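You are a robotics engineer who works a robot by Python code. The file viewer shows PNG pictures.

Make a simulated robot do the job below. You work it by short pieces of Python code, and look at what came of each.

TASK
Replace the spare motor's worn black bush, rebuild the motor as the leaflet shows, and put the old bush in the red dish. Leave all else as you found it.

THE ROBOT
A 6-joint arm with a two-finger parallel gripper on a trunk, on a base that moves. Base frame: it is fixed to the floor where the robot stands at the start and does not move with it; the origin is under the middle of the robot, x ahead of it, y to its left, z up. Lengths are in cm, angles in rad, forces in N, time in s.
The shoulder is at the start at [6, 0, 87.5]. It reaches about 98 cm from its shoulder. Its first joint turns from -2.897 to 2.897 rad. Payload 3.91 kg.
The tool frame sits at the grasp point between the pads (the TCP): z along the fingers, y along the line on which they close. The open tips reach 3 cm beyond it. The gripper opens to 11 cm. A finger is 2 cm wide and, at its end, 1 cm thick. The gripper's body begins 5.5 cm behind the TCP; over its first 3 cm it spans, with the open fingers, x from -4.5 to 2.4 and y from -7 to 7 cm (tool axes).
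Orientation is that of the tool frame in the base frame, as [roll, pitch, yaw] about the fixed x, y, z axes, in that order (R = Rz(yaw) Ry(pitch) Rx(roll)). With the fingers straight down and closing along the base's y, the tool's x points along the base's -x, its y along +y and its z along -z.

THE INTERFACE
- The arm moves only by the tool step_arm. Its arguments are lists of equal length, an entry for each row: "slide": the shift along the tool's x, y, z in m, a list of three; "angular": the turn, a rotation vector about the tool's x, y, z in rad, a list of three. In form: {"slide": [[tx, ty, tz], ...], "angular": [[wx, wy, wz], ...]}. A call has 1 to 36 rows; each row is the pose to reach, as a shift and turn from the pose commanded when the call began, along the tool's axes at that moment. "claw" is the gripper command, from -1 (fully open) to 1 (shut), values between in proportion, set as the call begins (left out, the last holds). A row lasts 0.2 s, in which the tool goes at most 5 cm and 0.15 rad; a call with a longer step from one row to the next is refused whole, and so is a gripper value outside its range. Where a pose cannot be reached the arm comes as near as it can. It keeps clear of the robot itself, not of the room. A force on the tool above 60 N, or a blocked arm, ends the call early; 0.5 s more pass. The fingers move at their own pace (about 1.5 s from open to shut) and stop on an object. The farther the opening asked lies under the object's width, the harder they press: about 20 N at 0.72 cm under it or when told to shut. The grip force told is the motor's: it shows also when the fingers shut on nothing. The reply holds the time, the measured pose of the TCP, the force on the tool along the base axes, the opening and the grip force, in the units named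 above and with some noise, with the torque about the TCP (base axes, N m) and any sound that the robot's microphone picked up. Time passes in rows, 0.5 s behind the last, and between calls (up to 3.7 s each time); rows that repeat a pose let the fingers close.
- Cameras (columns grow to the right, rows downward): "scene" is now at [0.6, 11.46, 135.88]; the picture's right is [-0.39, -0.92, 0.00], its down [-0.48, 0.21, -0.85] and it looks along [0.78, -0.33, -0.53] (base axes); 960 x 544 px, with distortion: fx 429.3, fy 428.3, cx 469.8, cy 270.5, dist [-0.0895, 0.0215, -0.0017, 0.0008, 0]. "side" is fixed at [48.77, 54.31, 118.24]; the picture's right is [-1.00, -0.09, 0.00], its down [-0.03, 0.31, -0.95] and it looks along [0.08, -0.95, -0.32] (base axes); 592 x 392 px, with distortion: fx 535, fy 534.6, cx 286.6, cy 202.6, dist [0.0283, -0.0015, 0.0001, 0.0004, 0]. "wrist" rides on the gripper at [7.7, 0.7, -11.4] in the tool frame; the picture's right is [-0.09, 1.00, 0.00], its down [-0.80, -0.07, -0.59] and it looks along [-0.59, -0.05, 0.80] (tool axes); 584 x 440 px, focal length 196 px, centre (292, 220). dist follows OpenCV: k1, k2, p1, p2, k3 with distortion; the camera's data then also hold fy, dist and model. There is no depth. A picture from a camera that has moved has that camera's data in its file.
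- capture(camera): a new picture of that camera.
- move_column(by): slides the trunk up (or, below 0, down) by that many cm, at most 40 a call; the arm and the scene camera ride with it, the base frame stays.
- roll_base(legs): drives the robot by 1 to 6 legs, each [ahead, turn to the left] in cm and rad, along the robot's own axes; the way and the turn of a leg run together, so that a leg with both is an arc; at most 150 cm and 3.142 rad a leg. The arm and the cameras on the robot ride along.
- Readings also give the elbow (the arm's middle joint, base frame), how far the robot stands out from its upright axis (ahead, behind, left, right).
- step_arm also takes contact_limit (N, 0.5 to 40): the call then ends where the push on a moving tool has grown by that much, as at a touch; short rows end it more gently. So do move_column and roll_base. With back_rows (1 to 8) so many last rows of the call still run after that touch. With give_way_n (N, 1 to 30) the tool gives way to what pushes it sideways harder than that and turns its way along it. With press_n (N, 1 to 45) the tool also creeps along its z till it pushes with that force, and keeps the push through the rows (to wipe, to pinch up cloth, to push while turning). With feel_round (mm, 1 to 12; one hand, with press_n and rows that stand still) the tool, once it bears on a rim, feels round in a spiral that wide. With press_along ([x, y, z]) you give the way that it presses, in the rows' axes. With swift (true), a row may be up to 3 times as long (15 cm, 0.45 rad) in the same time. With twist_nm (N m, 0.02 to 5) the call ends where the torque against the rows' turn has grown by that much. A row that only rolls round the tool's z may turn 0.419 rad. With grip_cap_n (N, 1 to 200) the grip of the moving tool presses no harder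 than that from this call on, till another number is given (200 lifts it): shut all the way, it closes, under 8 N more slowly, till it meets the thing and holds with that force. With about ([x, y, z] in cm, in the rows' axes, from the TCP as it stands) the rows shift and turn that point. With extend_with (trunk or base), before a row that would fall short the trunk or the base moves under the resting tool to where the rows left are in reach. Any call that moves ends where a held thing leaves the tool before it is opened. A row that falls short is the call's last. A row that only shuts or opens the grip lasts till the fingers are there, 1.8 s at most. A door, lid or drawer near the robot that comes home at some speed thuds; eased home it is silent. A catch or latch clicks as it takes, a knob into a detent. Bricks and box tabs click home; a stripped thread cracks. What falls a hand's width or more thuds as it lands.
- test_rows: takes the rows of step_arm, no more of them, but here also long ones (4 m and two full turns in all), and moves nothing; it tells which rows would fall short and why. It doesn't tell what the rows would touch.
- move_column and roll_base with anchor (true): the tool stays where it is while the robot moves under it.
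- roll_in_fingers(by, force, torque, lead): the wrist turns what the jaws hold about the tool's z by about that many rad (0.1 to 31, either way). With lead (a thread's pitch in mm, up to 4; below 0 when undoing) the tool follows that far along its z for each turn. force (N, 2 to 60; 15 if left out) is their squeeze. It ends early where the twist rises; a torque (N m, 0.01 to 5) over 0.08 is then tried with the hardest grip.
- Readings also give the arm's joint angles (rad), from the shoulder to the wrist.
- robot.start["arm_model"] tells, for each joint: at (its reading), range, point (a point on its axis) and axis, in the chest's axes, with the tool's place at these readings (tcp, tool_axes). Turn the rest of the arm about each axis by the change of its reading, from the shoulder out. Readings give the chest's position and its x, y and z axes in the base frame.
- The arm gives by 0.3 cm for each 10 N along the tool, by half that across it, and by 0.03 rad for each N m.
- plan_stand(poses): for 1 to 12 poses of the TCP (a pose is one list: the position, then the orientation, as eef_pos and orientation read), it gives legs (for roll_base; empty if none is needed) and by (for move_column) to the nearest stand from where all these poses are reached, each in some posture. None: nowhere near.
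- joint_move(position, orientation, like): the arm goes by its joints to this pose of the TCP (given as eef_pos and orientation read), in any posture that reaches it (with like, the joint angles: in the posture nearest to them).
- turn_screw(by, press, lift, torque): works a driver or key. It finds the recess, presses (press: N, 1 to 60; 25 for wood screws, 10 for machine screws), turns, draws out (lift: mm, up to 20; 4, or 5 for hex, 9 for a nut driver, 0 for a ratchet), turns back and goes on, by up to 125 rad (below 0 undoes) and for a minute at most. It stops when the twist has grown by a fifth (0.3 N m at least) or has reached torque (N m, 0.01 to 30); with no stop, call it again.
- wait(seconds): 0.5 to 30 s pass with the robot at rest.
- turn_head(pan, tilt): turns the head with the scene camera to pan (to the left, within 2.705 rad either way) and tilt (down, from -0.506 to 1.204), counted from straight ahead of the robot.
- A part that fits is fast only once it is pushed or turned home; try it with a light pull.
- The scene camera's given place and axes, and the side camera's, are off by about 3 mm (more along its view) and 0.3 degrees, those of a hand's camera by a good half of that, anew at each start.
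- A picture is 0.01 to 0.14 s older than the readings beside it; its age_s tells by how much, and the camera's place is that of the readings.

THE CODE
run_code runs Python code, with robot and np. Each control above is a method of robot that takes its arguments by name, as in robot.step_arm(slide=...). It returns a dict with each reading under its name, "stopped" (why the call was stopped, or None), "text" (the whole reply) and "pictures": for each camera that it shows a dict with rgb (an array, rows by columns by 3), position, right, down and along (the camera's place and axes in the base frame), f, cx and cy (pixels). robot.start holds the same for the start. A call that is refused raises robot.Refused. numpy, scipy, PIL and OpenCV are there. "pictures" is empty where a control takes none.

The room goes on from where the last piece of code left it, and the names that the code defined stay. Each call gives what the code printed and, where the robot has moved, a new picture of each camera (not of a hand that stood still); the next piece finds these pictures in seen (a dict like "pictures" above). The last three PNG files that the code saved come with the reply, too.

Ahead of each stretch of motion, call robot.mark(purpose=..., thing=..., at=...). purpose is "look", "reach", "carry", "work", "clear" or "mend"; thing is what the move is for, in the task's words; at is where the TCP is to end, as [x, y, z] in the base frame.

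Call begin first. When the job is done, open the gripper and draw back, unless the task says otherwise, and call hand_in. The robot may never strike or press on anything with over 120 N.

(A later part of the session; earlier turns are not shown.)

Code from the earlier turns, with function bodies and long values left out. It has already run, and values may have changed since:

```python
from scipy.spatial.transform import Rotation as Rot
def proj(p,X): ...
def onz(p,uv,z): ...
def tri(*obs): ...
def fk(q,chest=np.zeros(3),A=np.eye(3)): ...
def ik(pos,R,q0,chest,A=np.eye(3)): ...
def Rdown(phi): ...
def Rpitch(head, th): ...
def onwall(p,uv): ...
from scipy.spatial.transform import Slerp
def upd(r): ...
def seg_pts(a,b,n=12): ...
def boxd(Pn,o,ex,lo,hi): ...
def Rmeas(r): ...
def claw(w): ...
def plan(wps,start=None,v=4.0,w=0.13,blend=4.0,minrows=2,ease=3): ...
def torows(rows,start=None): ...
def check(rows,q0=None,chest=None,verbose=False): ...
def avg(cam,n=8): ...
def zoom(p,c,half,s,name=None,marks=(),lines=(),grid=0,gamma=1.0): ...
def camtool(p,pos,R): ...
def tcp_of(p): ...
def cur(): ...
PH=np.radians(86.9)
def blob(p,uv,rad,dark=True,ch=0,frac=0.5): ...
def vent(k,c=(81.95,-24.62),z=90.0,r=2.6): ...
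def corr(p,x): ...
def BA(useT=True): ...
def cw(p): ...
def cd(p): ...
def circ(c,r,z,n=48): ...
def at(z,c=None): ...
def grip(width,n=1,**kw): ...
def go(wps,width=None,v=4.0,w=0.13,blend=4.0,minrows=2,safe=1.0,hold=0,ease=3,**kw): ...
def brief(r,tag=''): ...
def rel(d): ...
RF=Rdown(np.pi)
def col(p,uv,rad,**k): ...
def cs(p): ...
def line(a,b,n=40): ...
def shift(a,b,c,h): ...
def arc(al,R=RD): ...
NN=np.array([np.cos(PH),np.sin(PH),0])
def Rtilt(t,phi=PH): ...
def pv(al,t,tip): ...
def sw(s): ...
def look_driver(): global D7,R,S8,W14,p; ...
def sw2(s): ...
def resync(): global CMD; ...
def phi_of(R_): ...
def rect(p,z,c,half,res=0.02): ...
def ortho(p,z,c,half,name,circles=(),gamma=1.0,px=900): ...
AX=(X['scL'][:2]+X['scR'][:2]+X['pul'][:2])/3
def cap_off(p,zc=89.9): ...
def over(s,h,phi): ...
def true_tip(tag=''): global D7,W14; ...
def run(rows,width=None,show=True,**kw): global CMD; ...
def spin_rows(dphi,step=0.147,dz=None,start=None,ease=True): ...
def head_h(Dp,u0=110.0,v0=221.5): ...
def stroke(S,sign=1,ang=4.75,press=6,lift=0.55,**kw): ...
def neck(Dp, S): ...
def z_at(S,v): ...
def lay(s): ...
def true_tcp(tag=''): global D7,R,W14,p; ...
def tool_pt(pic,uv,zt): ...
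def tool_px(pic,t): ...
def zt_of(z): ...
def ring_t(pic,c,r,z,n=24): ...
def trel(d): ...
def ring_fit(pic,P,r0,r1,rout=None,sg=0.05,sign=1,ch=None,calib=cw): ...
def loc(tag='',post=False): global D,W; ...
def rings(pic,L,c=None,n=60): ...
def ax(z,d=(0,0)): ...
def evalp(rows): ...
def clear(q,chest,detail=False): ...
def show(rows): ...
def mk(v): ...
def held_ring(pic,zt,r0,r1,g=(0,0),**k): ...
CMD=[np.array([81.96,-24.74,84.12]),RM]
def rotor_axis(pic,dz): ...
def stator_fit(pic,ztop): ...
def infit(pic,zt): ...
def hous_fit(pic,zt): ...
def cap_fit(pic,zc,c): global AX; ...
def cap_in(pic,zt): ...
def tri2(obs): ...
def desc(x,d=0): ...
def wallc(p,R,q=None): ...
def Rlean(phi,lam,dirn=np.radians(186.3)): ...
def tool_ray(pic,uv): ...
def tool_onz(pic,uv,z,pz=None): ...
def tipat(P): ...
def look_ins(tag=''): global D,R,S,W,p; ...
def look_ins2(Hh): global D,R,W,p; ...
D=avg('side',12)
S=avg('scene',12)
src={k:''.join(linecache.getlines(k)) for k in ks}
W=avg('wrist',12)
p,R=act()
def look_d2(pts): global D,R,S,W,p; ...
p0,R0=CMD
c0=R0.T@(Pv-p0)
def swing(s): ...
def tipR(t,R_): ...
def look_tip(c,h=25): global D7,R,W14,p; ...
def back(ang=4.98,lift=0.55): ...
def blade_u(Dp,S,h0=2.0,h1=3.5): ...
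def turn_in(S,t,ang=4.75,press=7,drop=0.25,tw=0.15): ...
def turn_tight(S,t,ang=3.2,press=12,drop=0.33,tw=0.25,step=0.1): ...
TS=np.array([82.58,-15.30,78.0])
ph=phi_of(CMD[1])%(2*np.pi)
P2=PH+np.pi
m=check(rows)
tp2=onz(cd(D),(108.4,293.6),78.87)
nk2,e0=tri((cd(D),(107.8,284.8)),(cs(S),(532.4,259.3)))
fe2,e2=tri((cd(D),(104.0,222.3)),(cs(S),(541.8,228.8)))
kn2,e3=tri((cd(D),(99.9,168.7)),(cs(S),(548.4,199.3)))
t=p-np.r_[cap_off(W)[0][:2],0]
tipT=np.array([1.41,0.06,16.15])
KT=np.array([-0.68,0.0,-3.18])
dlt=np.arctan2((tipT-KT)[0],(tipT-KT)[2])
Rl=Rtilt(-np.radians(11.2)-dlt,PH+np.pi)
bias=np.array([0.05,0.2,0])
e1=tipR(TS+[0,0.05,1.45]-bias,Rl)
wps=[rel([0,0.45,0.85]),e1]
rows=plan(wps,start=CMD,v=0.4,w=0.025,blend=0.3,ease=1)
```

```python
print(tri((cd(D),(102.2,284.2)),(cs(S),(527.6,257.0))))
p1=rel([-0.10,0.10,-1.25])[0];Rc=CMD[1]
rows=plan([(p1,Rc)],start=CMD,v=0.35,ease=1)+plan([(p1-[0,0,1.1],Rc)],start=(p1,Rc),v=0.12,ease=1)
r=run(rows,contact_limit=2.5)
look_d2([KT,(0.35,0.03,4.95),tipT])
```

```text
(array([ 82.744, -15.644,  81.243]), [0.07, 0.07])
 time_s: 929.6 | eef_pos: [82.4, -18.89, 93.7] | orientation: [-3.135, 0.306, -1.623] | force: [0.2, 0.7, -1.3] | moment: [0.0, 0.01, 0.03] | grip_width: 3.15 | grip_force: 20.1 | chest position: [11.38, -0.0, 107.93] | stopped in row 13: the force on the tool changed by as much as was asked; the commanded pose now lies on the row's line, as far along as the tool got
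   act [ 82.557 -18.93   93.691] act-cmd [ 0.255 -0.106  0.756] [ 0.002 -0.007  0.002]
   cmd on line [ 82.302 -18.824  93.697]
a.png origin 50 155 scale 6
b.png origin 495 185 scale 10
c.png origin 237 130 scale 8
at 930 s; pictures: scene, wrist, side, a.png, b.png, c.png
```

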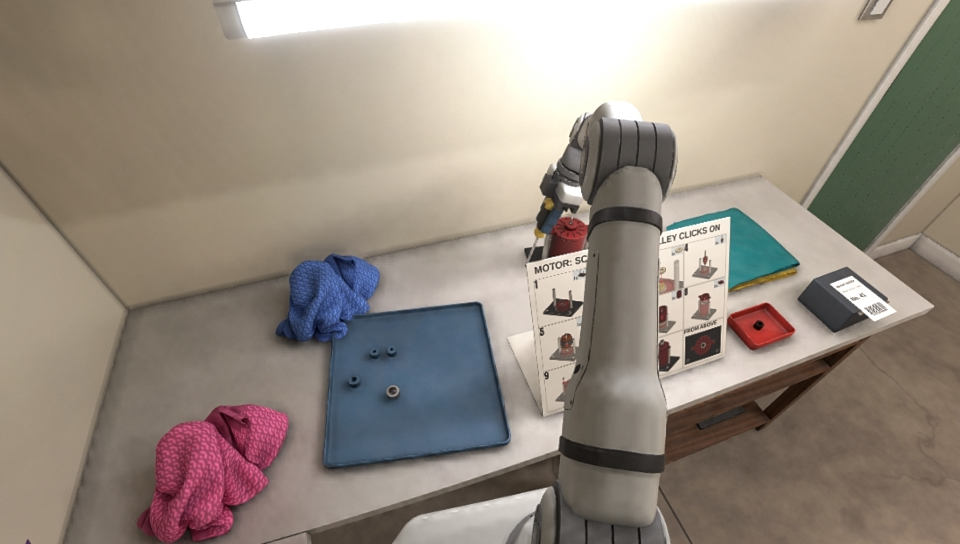

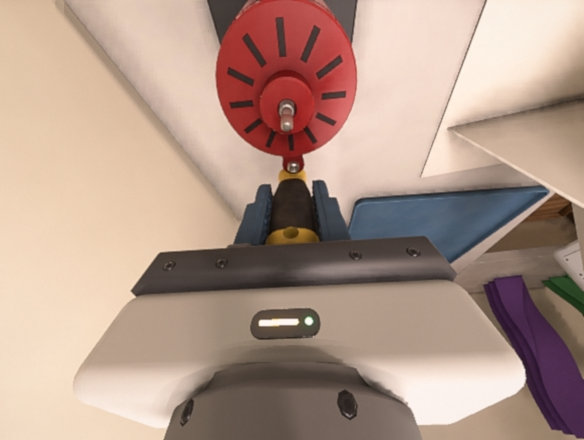

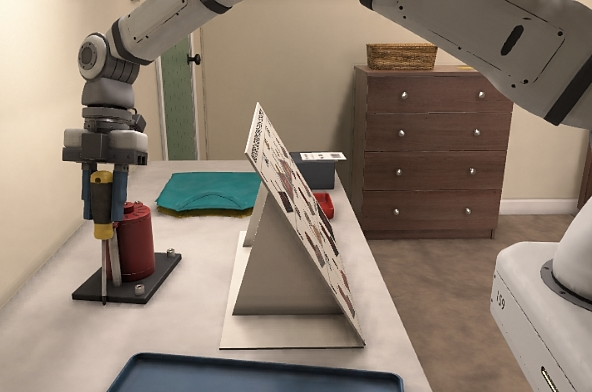

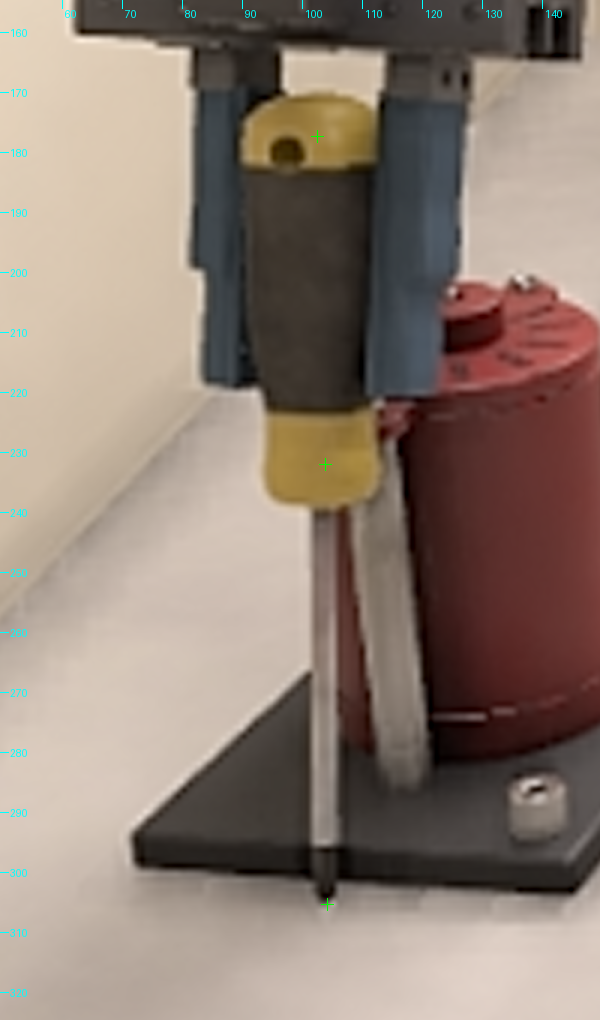

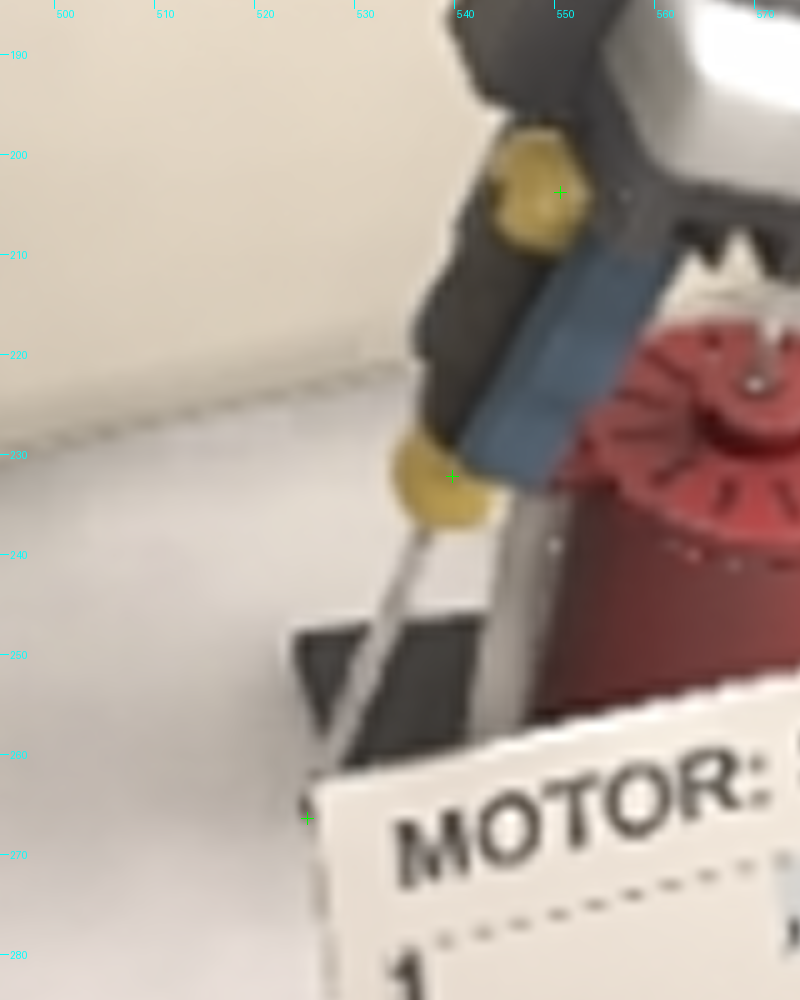

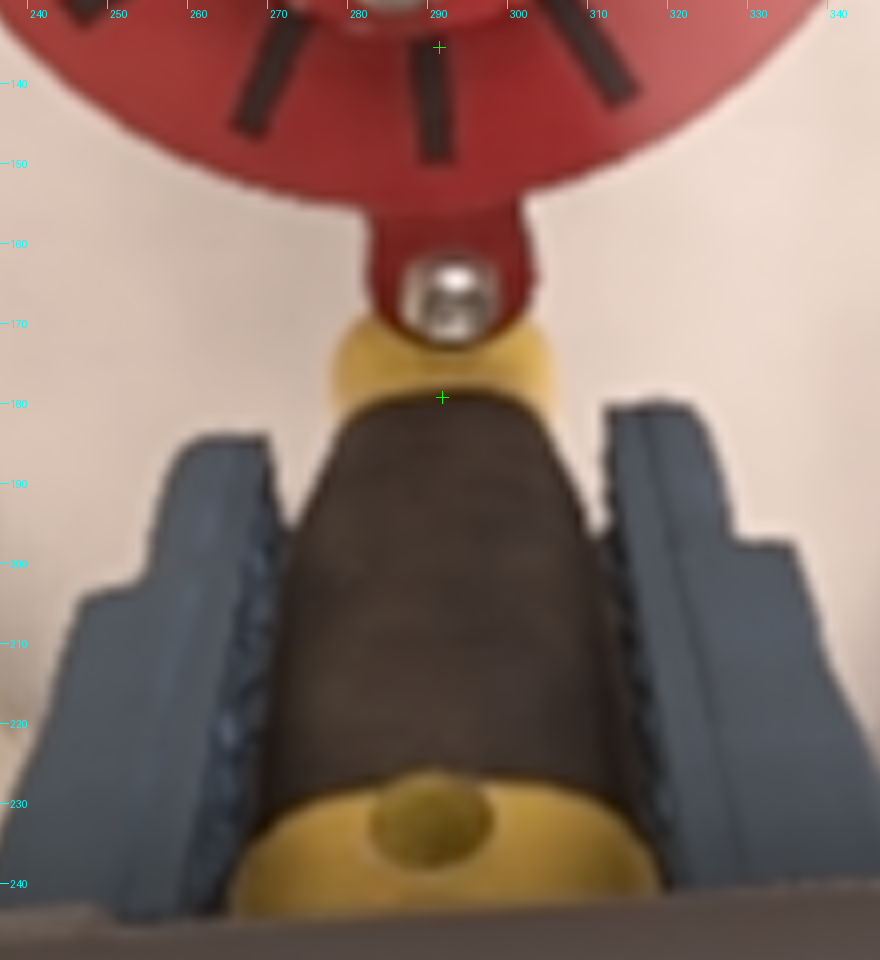

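```python
robot.mark(purpose='reach',thing='screwdriver handle, from the side',at=[82.45,-16.7,93.65])
r=grip(3.66,n=3)
look_d2([KT,(0.35,0.03,4.95),tipT])
```

```text
time_s: 930.6 | eef_pos: [82.49, -18.93, 93.75] | orientation: [-3.135, 0.306, -1.623] | force: [0.8, -0.1, 0.7] | mean force: [0.09, -0.24, 0.04] | moment: [0.01, -0.02, 0.0] | grip_width: 3.67 | grip_force: 0.1 | chest position: [11.38, -0.0, 107.93]
   at [ 82.465 -18.866  93.684]
a.png origin 50 155 scale 6
b.png origin 495 185 scale 10
c.png origin 237 130 scale 8
at 931 s; pictures: scene, wrist, side, a.png, b.png, c.png
```

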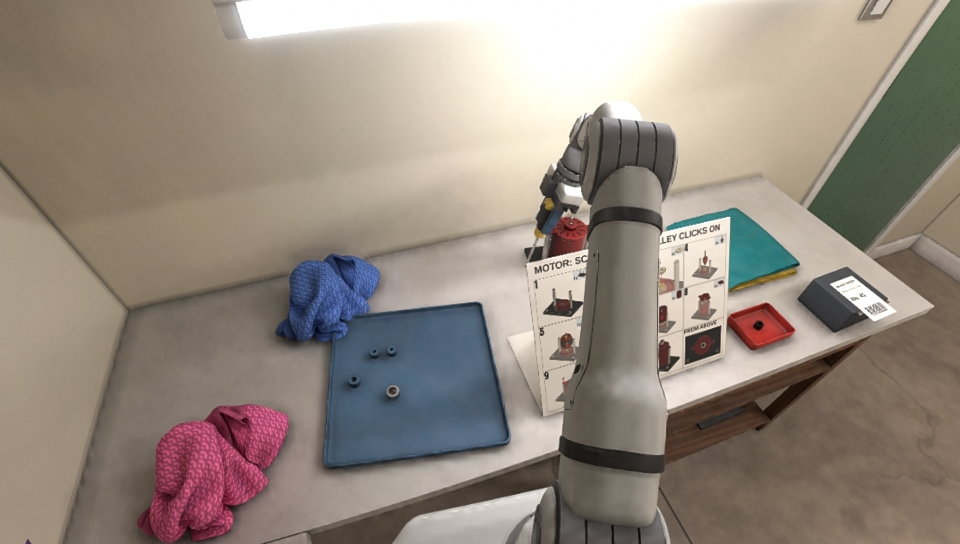

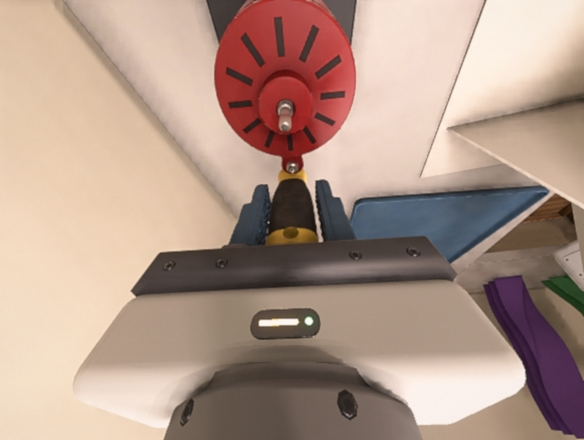

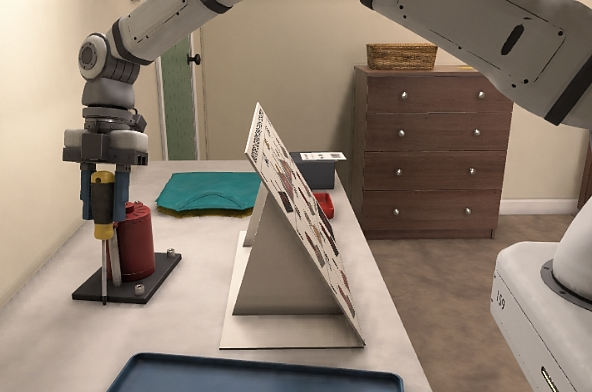

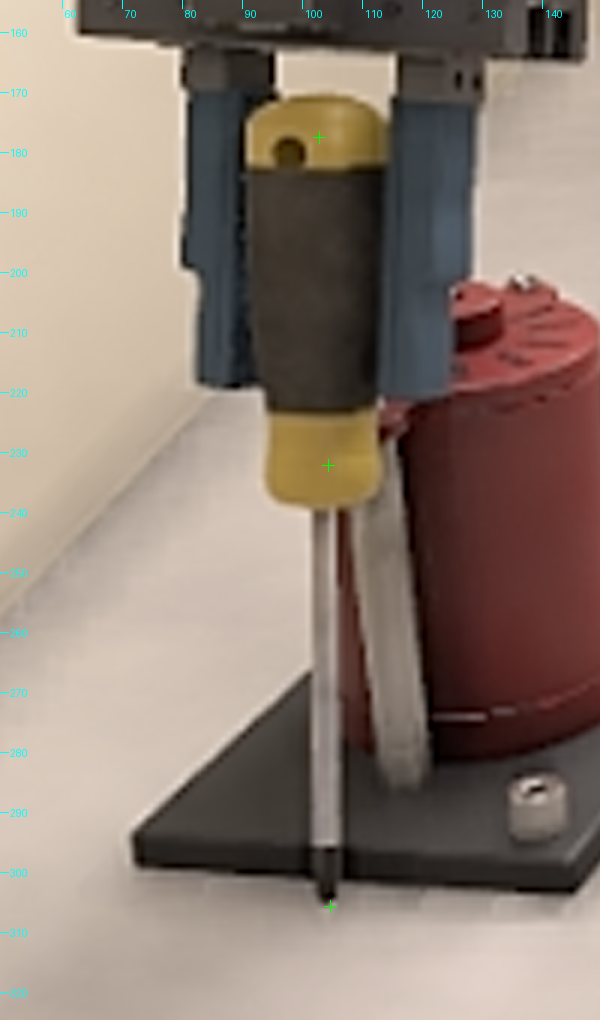

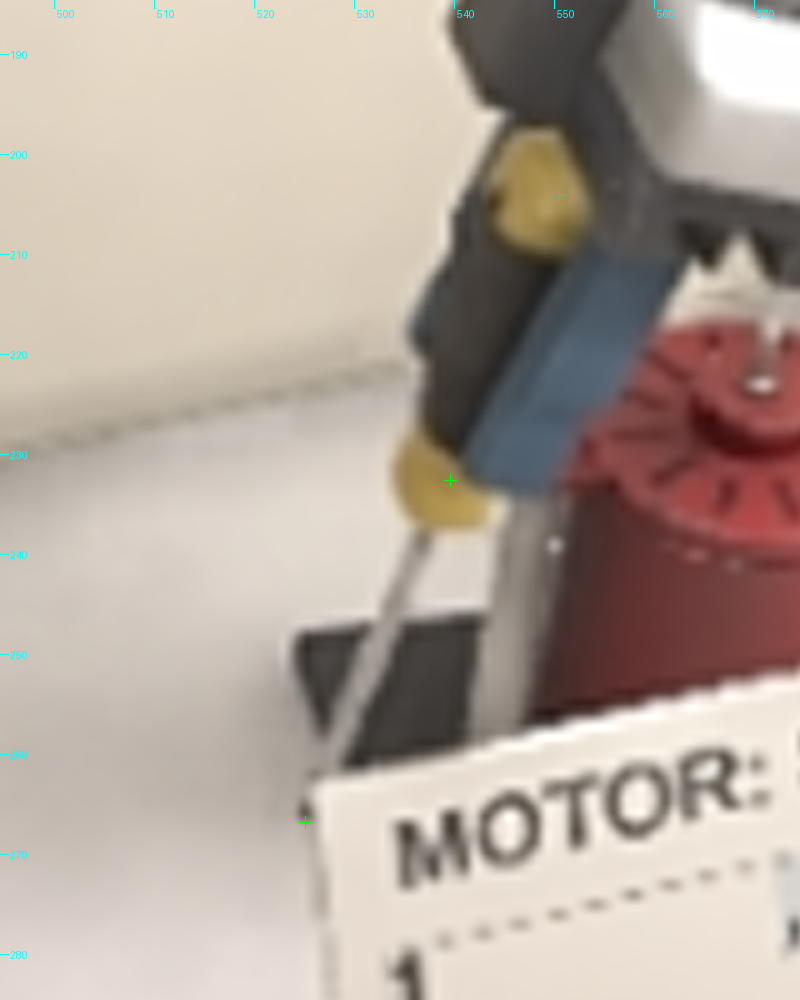

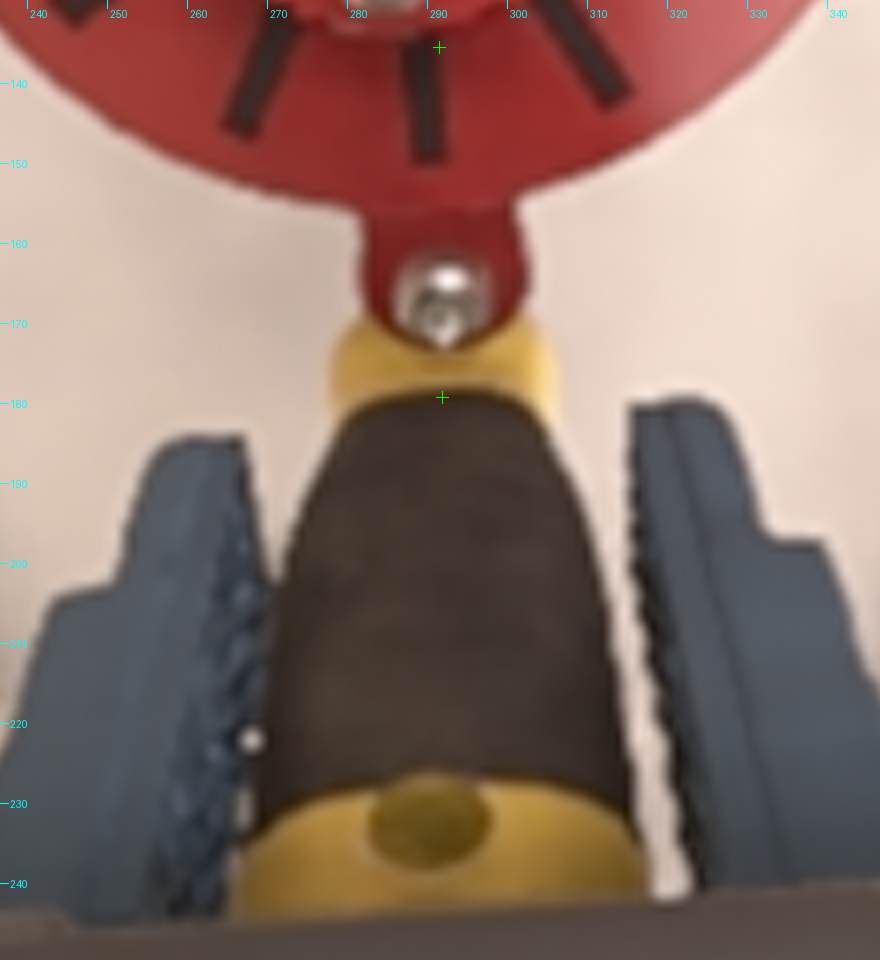

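```python
dirT=(tipT-KT)/np.linalg.norm(tipT-KT);cA=tipT-15.55*dirT;RA=CMD[1];PA=CMD[0]+RA@cA
PB=p0+R0@c0;cB=c0-[0,0,0.33];print(cA,PA,cB,PB)
sl2=Slerp([0,1],Rot.from_matrix([RA,R0]))
def swing2(s):
    Rr=sl2(s).as_matrix();c=cA+(cB-cA)*np.clip(s*1.1,0,1);return (PA+(PB-PA)*s-Rr@c,Rr)
n=21;ss=[(1-np.cos(np.pi*k/n))/2*0.4+0.6*k/n for k in range(1,n+1)];rows=[swing2(s) for s in ss];print(check(rows))
r=run(rows+[rows[-1]],contact_limit=3)
if not r['stopped']: r=grip(0,grip_cap_n=200)
look_d2([(3.9,0.05,1.7),(0,0,1.9),(-15.5,-0.3,2.6)])
```

```text
[-0.262  0.012  0.69 ] [ 82.315 -18.369  93.116] [ 0.022 -0.04   1.914] [ 82.345 -18.647  93.11 ]
{'leaflet': 8.34, 'lamp': 6.78, 'shelf': 11.98, 'wall': 5.1, 'err': 0.0, 'dq': 0.11, 'q4max': 1.3, 'q7': (-1.99, -0.8), 'n': 21}
 time_s: 935.4 | eef_pos: [82.65, -16.89, 93.59] | orientation: [3.046, -1.327, -1.527] | force: [0.0, 0.0, 0.3] | moment: [-0.01, 0.01, 0.02] | grip_width: 3.67 | grip_force: 0.0 | chest position: [11.39, -0.0, 107.93]
   act [ 82.658 -16.791  93.44 ] act-cmd [ 0.249 -0.008 -0.103] [ 0.002 -0.     0.   ]
 time_s: 936.2 | eef_pos: [82.61, -16.86, 93.58] | orientation: [3.042, -1.327, -1.526] | force: [0.5, -1.6, 0.1] | mean force: [0.02, 0.1, -0.09] | moment: [-0.01, -0.02, -0.04] | grip_width: 3.14 | grip_force: 20.1 | chest position: [11.39, -0.0, 107.93]
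   at [ 82.613 -16.758  93.438]
a.png origin 50 155 scale 6
b.png origin 495 185 scale 10
c.png origin 237 130 scale 8
at 936 s; pictures: scene, wrist, side, a.png, b.png, c.png
```

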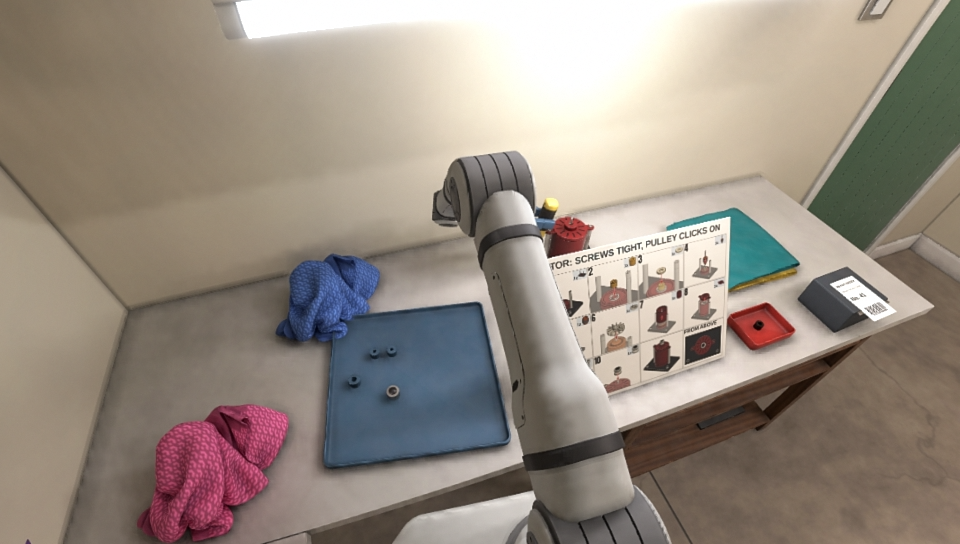

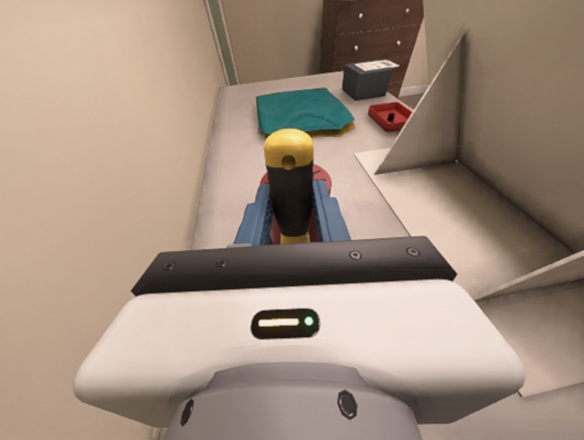

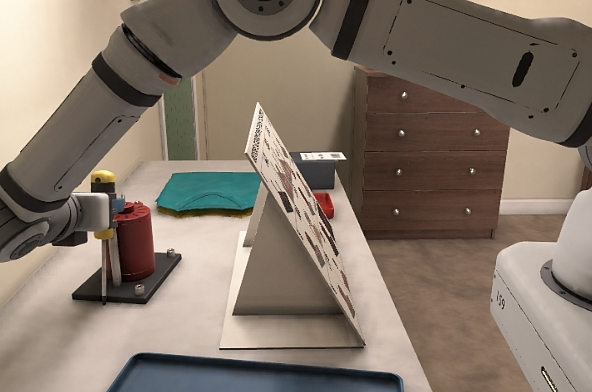

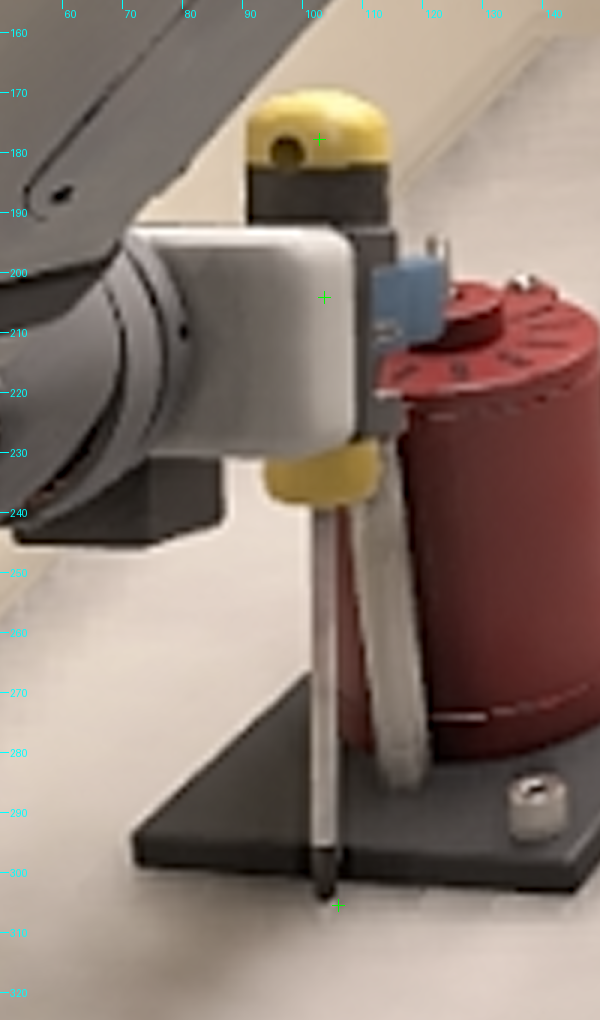

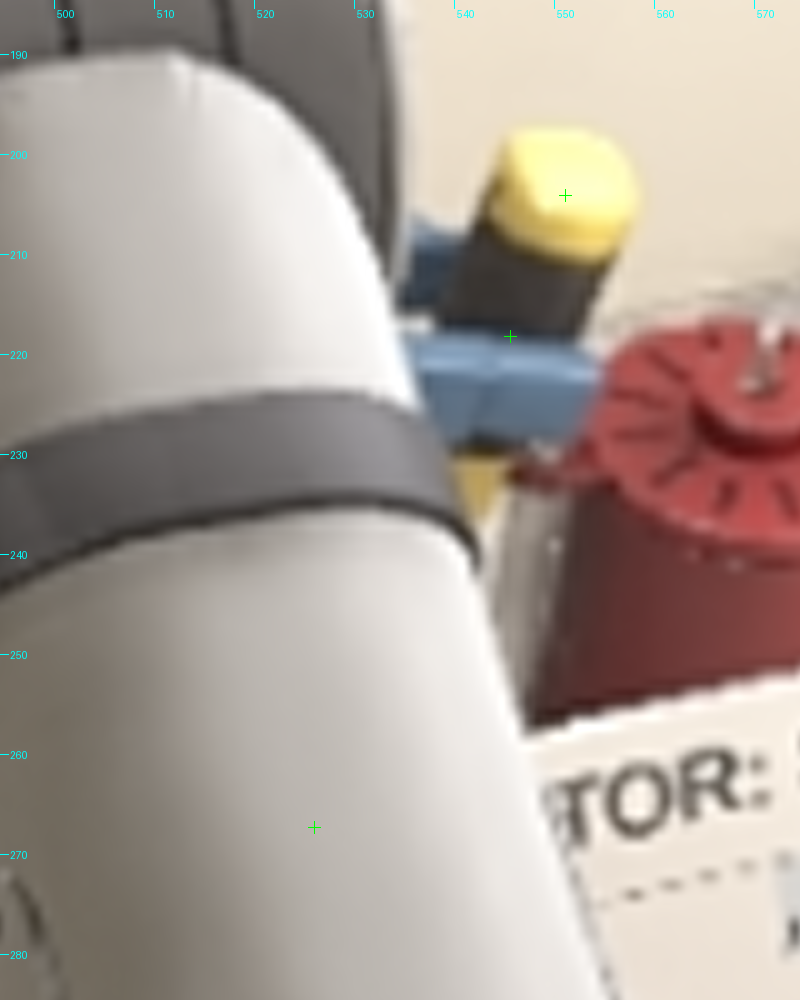

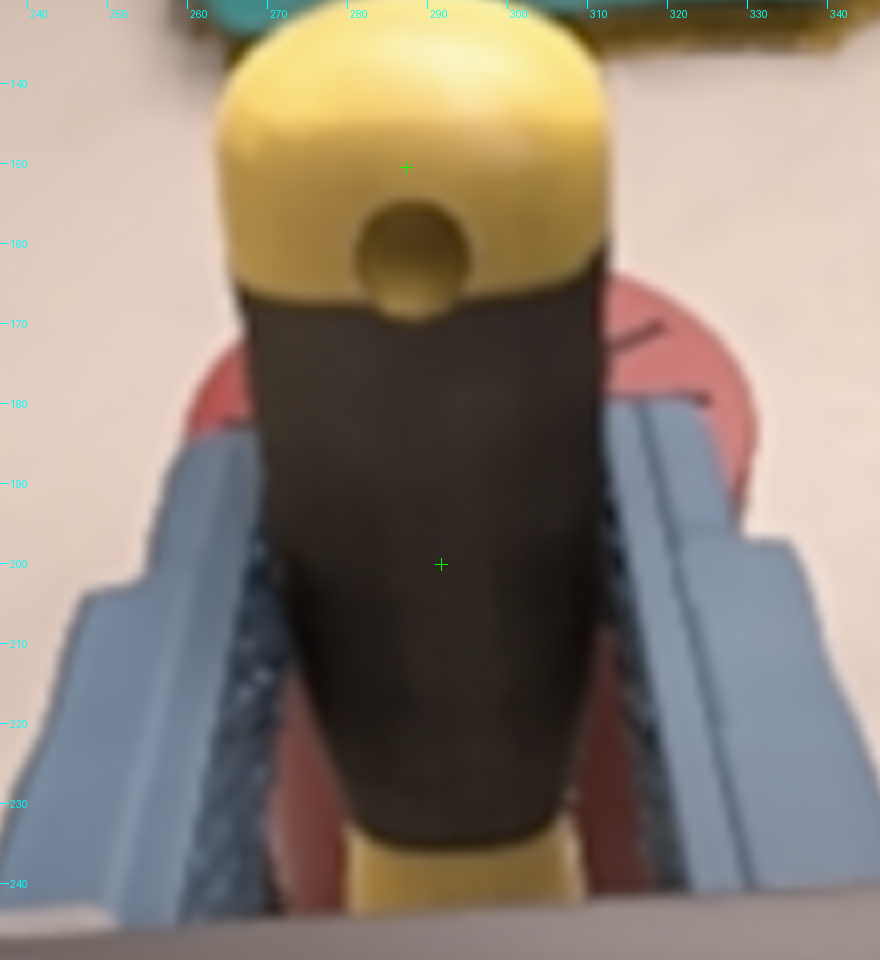

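```python
DT=R.T@(np.array([82.68,-15.3,78.05])-p);print(DT)
RD4=Rtilt(np.radians(1.0),np.pi-0.045);gp=np.array([56.15,8.35,81.55])
robot.mark(purpose='carry',thing='screwdriver back to the tray',at=[float(v) for v in gp])
wps=[(CMD[0]+[0,1.6,1.8],CMD[1]),(np.array([80,-9.5,97.3]),Rtilt(np.radians(66),np.radians(256))),(np.array([68,3,94.0]),Rtilt(np.radians(28),np.radians(212))),(gp+[0.3,0,6.5],RD4),(gp+[0,0,1.2],RD4)]
rows=plan(wps,start=CMD,v=3.2,w=0.11,blend=3);print(np.array([p_+R_@DT for p_,R_ in rows]).round(1)[::2])
r=go(wps,v=3.2,w=0.11,blend=3)
r=go([(gp+[0,0,-0.45],RD4)],v=0.16,ease=1,contact_limit=2.5)
W=avg('wrist',10);S=avg('scene',10);D=avg('side',10)
zoom(W,(292,180),(60,65),7,'a.png',grid=10,gamma=0.7)
zoom(S,(445,355),(40,55),8,'b.png',grid=10,gamma=0.8)
```

```text
[-15.284  -0.392   2.272]
[[ 82.5 -14.8  78.8]
 [ 82.  -10.4  80.9]
 [ 81.2  -4.6  82.3]
 [ 80.7  -0.7  82.5]
 [ 80.2   2.8  82.9]
 [ 79.7   5.8  83.6]
 [ 79.1   8.3  84.4]
 [ 78.1   9.2  84.8]
 [ 76.6   8.8  85. ]
 [ 74.5   8.2  85.2]
 [ 72.    7.2  85.1]
 [ 71.4   7.3  81. ]]
{'leaflet': 4.85, 'lamp': 5.52, 'shelf': 9.6, 'wall': 4.81, 'err': 0.0, 'dq': 0.14, 'q4max': 2.25, 'q7': (-0.83, 0.24), 'n': 24}
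 time_s: 941.3 | eef_pos: [56.48, 8.25, 82.75] | orientation: [3.136, -0.016, 3.098] | force: [-1.3, 0.2, -1.0] | moment: [0.03, 0.03, 0.0] | grip_width: 3.14 | grip_force: 20.0 | chest position: [11.37, -0.0, 107.93]
   act [56.555  8.301 82.619] act-cmd [ 0.405 -0.049 -0.131] [ 0.005 -0.004  0.002]
{'leaflet': 5.09, 'lamp': 6.78, 'shelf': 9.78, 'wall': 32.58, 'err': 0.0, 'dq': 0.0, 'q4max': 2.24, 'q7': (0.24, 0.24), 'n': 12}
 time_s: 943.9 | eef_pos: [56.29, 8.51, 81.47] | orientation: [3.138, -0.016, 3.098] | force: [-0.3, -0.1, 1.5] | moment: [0.03, 0.07, -0.01] | grip_width: 3.14 | grip_force: 19.8 | chest position: [11.36, -0.0, 107.93] | stopped in row 10: the force on the tool changed by as much as was asked; the commanded pose now lies on the row's line, as far along as the tool got
   act [56.381  8.398 81.433] act-cmd [0.231 0.048 0.333] [ 0.005 -0.002  0.002]
   cmd on line [56.15  8.35 81.45]
a.png origin 232 115 scale 7
b.png origin 405 300 scale 8
at 944 s; pictures: scene, wrist, side, a.png, b.png
```

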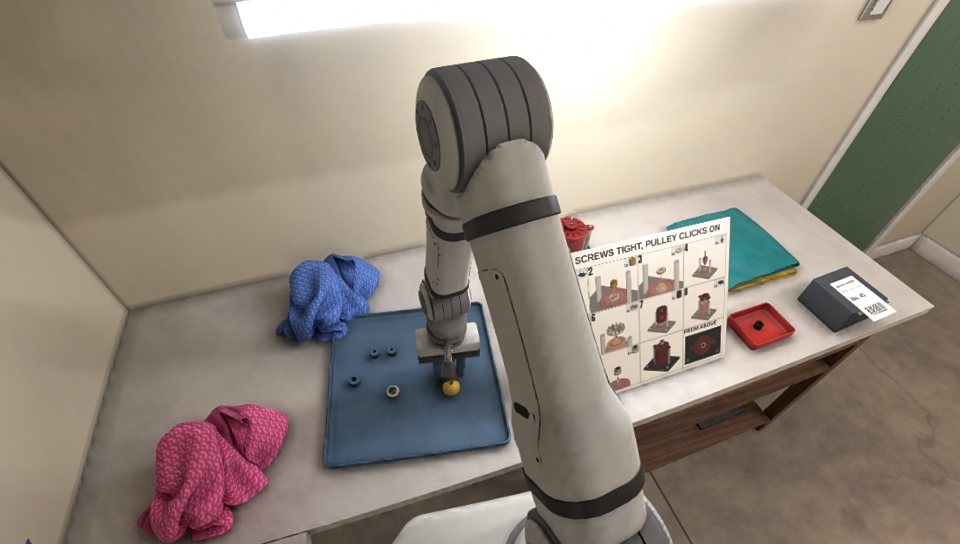

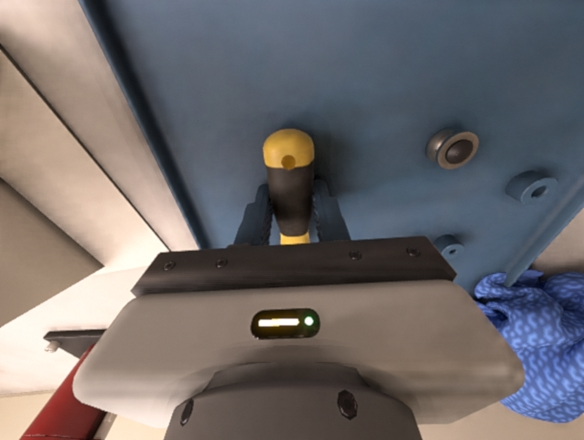

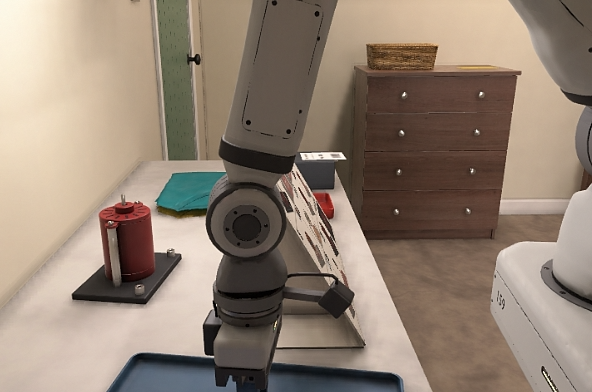

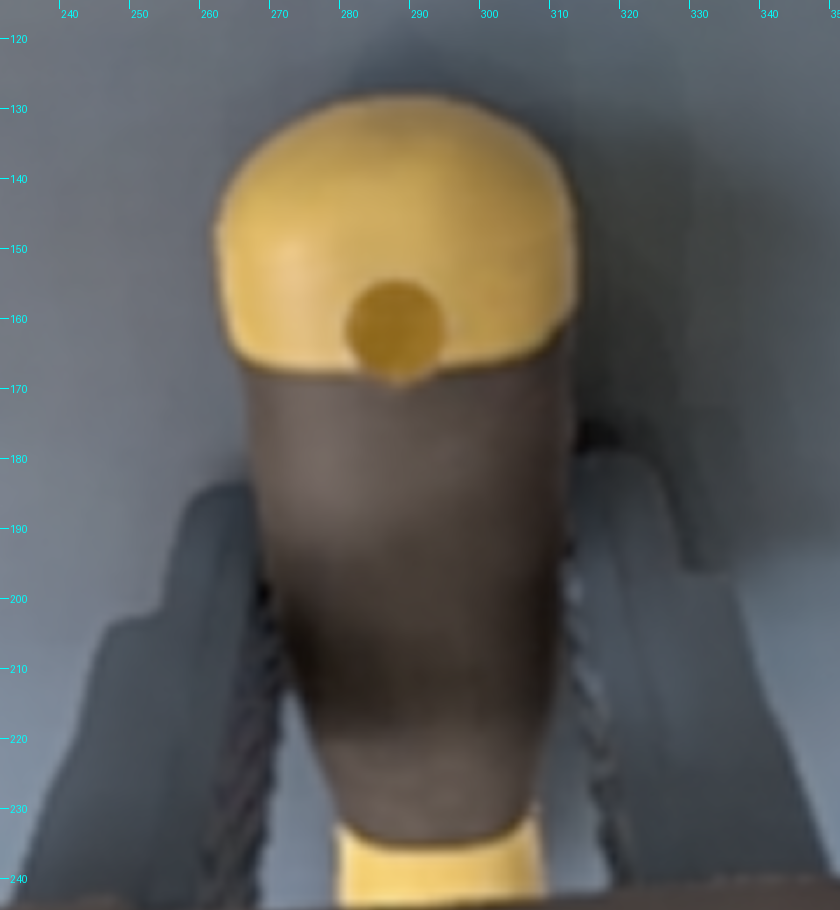

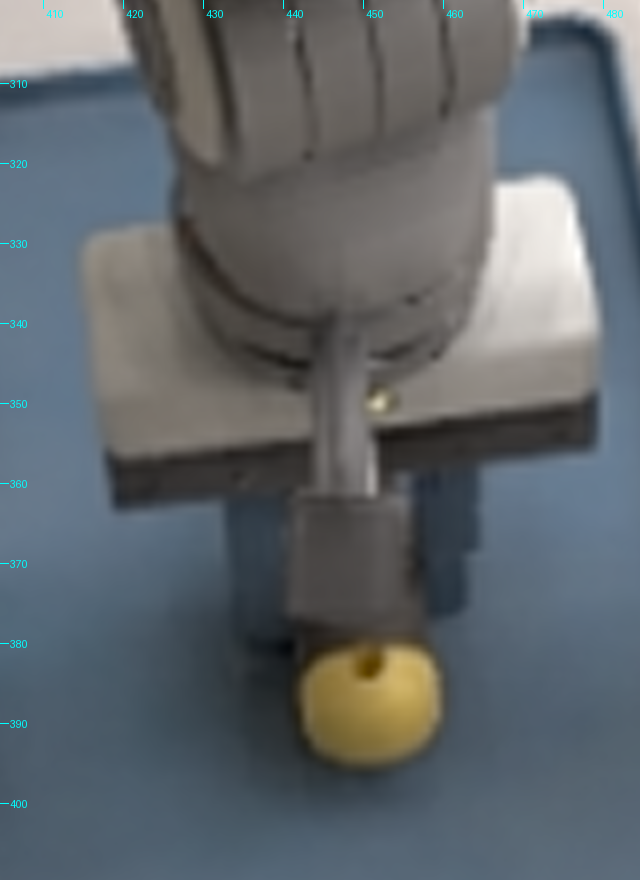

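```python
robot.mark(purpose='clear',thing='screwdriver',at=[56.0,9.5,86.5])
r=grip(3.85,n=3)
r=go([rel([0,0,3.8]),(CMD[0]+[-0.4,1.5,5.2],RF)],v=1.8,blend=1.2,ease=2)
W=avg('wrist',10);S=avg('scene',10)
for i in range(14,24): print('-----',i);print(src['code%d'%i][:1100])
zoom(S,(420,370),(50,45),9,'b.png',grid=10,gamma=0.8)
```

```text
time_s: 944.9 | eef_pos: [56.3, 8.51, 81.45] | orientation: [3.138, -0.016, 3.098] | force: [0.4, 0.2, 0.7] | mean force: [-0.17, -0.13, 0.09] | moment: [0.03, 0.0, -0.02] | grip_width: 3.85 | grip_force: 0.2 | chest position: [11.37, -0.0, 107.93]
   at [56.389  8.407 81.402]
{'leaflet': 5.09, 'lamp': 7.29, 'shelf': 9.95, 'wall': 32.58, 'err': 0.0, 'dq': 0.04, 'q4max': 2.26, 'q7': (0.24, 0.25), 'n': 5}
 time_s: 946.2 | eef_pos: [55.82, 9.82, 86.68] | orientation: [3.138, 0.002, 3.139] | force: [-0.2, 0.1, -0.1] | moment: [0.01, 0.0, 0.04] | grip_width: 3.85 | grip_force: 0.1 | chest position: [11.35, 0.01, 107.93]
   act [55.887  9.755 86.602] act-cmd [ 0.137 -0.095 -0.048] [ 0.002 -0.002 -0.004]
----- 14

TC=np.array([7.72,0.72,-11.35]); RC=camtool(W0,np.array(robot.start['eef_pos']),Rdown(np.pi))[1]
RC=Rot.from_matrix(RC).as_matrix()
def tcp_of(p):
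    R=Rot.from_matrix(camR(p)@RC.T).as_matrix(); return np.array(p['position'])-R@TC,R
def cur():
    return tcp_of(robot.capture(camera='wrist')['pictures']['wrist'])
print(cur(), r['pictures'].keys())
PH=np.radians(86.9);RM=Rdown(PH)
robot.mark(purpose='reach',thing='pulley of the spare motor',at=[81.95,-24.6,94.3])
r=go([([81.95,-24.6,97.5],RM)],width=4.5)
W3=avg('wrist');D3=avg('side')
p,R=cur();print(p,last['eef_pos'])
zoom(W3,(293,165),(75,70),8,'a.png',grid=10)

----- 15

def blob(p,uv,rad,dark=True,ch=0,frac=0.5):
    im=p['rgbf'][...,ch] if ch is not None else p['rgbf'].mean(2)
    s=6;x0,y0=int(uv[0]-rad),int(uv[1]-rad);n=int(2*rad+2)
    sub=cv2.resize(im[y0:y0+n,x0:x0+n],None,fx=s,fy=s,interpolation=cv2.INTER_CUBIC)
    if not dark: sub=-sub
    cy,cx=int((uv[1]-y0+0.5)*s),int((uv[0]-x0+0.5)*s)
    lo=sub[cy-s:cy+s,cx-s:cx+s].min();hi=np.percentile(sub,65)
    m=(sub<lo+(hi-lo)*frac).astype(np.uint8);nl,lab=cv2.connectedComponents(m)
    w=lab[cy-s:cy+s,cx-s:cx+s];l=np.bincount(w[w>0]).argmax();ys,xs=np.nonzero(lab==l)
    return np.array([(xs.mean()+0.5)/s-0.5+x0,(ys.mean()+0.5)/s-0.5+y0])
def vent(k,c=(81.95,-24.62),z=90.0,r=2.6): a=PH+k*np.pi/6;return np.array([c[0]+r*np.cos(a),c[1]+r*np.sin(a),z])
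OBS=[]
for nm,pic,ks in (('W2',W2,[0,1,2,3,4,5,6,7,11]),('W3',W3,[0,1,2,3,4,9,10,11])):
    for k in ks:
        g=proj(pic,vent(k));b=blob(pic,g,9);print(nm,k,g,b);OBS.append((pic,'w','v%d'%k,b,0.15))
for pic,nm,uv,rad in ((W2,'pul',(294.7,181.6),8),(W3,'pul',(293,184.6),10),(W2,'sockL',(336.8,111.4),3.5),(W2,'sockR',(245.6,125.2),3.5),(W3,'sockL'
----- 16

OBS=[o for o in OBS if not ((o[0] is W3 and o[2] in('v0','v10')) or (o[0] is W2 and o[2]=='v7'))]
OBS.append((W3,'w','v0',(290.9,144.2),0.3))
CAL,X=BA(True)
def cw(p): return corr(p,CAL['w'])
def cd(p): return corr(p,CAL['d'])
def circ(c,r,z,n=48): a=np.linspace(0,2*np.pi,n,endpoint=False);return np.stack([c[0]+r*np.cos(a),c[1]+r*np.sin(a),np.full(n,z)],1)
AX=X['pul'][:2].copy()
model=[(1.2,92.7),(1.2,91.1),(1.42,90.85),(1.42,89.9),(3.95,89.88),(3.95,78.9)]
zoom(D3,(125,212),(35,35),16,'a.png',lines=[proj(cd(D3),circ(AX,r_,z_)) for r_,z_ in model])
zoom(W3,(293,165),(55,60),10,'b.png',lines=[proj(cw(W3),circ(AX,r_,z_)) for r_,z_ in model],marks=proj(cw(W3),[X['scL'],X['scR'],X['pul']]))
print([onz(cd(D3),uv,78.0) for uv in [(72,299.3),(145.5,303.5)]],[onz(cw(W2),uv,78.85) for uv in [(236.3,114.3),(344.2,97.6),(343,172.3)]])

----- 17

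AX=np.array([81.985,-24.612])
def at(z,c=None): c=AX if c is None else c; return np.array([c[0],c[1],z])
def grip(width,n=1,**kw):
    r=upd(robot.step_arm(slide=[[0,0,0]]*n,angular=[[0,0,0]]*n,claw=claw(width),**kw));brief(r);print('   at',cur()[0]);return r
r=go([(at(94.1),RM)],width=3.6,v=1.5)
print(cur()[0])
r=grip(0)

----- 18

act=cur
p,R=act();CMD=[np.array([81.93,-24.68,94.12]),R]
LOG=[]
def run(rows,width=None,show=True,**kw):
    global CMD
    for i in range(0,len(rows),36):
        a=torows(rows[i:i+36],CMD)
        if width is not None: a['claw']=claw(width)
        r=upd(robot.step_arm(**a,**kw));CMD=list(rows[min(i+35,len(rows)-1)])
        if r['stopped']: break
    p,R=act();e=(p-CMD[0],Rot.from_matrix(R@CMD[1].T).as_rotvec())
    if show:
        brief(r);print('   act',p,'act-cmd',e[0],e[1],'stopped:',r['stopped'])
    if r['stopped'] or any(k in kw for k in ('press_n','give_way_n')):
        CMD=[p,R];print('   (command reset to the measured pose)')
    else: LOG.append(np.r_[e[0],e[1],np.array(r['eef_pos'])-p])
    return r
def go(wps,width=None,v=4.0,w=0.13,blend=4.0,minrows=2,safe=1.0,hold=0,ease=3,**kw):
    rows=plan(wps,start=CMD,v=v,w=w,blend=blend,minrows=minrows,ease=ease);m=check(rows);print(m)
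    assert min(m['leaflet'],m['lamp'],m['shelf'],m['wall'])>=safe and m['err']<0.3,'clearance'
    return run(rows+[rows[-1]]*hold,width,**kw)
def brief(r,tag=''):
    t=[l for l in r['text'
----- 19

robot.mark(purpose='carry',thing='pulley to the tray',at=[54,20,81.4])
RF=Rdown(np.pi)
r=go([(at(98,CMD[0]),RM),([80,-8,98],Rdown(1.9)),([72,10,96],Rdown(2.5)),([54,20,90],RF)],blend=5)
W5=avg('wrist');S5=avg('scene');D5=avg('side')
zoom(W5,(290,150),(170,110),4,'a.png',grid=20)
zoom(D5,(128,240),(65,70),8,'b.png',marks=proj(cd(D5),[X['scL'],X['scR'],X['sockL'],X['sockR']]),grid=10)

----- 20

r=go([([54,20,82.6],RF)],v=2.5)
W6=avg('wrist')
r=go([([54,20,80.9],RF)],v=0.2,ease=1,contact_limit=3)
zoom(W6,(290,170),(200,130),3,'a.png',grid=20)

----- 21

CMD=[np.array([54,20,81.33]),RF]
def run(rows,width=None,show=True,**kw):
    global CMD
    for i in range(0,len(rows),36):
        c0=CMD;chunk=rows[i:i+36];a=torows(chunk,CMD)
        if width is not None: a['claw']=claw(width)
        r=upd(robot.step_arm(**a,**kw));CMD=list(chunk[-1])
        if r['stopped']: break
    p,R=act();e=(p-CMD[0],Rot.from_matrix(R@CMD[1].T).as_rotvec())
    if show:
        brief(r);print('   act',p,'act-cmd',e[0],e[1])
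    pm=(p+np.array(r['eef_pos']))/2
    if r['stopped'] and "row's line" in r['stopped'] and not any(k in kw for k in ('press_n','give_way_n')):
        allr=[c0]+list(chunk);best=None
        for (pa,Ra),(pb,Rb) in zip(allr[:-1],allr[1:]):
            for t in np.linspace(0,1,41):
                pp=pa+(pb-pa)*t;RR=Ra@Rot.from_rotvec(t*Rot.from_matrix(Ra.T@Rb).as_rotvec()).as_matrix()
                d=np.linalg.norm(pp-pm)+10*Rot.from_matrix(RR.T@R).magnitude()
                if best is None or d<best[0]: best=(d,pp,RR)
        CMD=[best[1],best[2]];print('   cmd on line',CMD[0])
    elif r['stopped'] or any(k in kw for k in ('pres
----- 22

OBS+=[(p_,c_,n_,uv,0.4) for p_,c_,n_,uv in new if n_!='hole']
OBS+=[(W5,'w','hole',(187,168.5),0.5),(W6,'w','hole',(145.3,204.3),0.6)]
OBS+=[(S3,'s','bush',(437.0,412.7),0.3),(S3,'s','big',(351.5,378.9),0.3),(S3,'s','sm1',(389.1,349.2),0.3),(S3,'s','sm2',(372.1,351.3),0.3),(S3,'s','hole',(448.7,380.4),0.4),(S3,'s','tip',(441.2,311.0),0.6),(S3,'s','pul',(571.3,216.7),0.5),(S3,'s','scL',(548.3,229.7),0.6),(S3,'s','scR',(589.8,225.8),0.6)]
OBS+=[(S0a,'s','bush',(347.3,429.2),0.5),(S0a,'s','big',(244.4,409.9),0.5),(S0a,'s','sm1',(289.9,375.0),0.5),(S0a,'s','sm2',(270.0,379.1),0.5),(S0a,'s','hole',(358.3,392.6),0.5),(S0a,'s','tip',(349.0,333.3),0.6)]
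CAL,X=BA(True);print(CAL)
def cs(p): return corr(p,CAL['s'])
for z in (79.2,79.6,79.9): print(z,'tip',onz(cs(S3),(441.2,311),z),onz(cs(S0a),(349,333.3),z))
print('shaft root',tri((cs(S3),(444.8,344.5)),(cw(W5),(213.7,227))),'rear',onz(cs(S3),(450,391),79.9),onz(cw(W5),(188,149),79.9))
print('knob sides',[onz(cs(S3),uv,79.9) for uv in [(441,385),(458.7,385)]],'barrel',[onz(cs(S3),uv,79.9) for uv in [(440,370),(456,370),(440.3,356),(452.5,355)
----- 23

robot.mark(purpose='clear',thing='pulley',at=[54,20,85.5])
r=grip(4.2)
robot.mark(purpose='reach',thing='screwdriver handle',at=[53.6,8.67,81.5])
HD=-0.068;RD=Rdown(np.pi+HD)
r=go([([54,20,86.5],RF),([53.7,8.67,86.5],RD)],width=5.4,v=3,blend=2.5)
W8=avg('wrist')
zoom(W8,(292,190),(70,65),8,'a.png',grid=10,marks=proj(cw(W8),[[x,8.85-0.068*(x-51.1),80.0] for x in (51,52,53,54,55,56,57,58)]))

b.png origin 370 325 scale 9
at 946 s; pictures: scene, wrist, side, b.png
```

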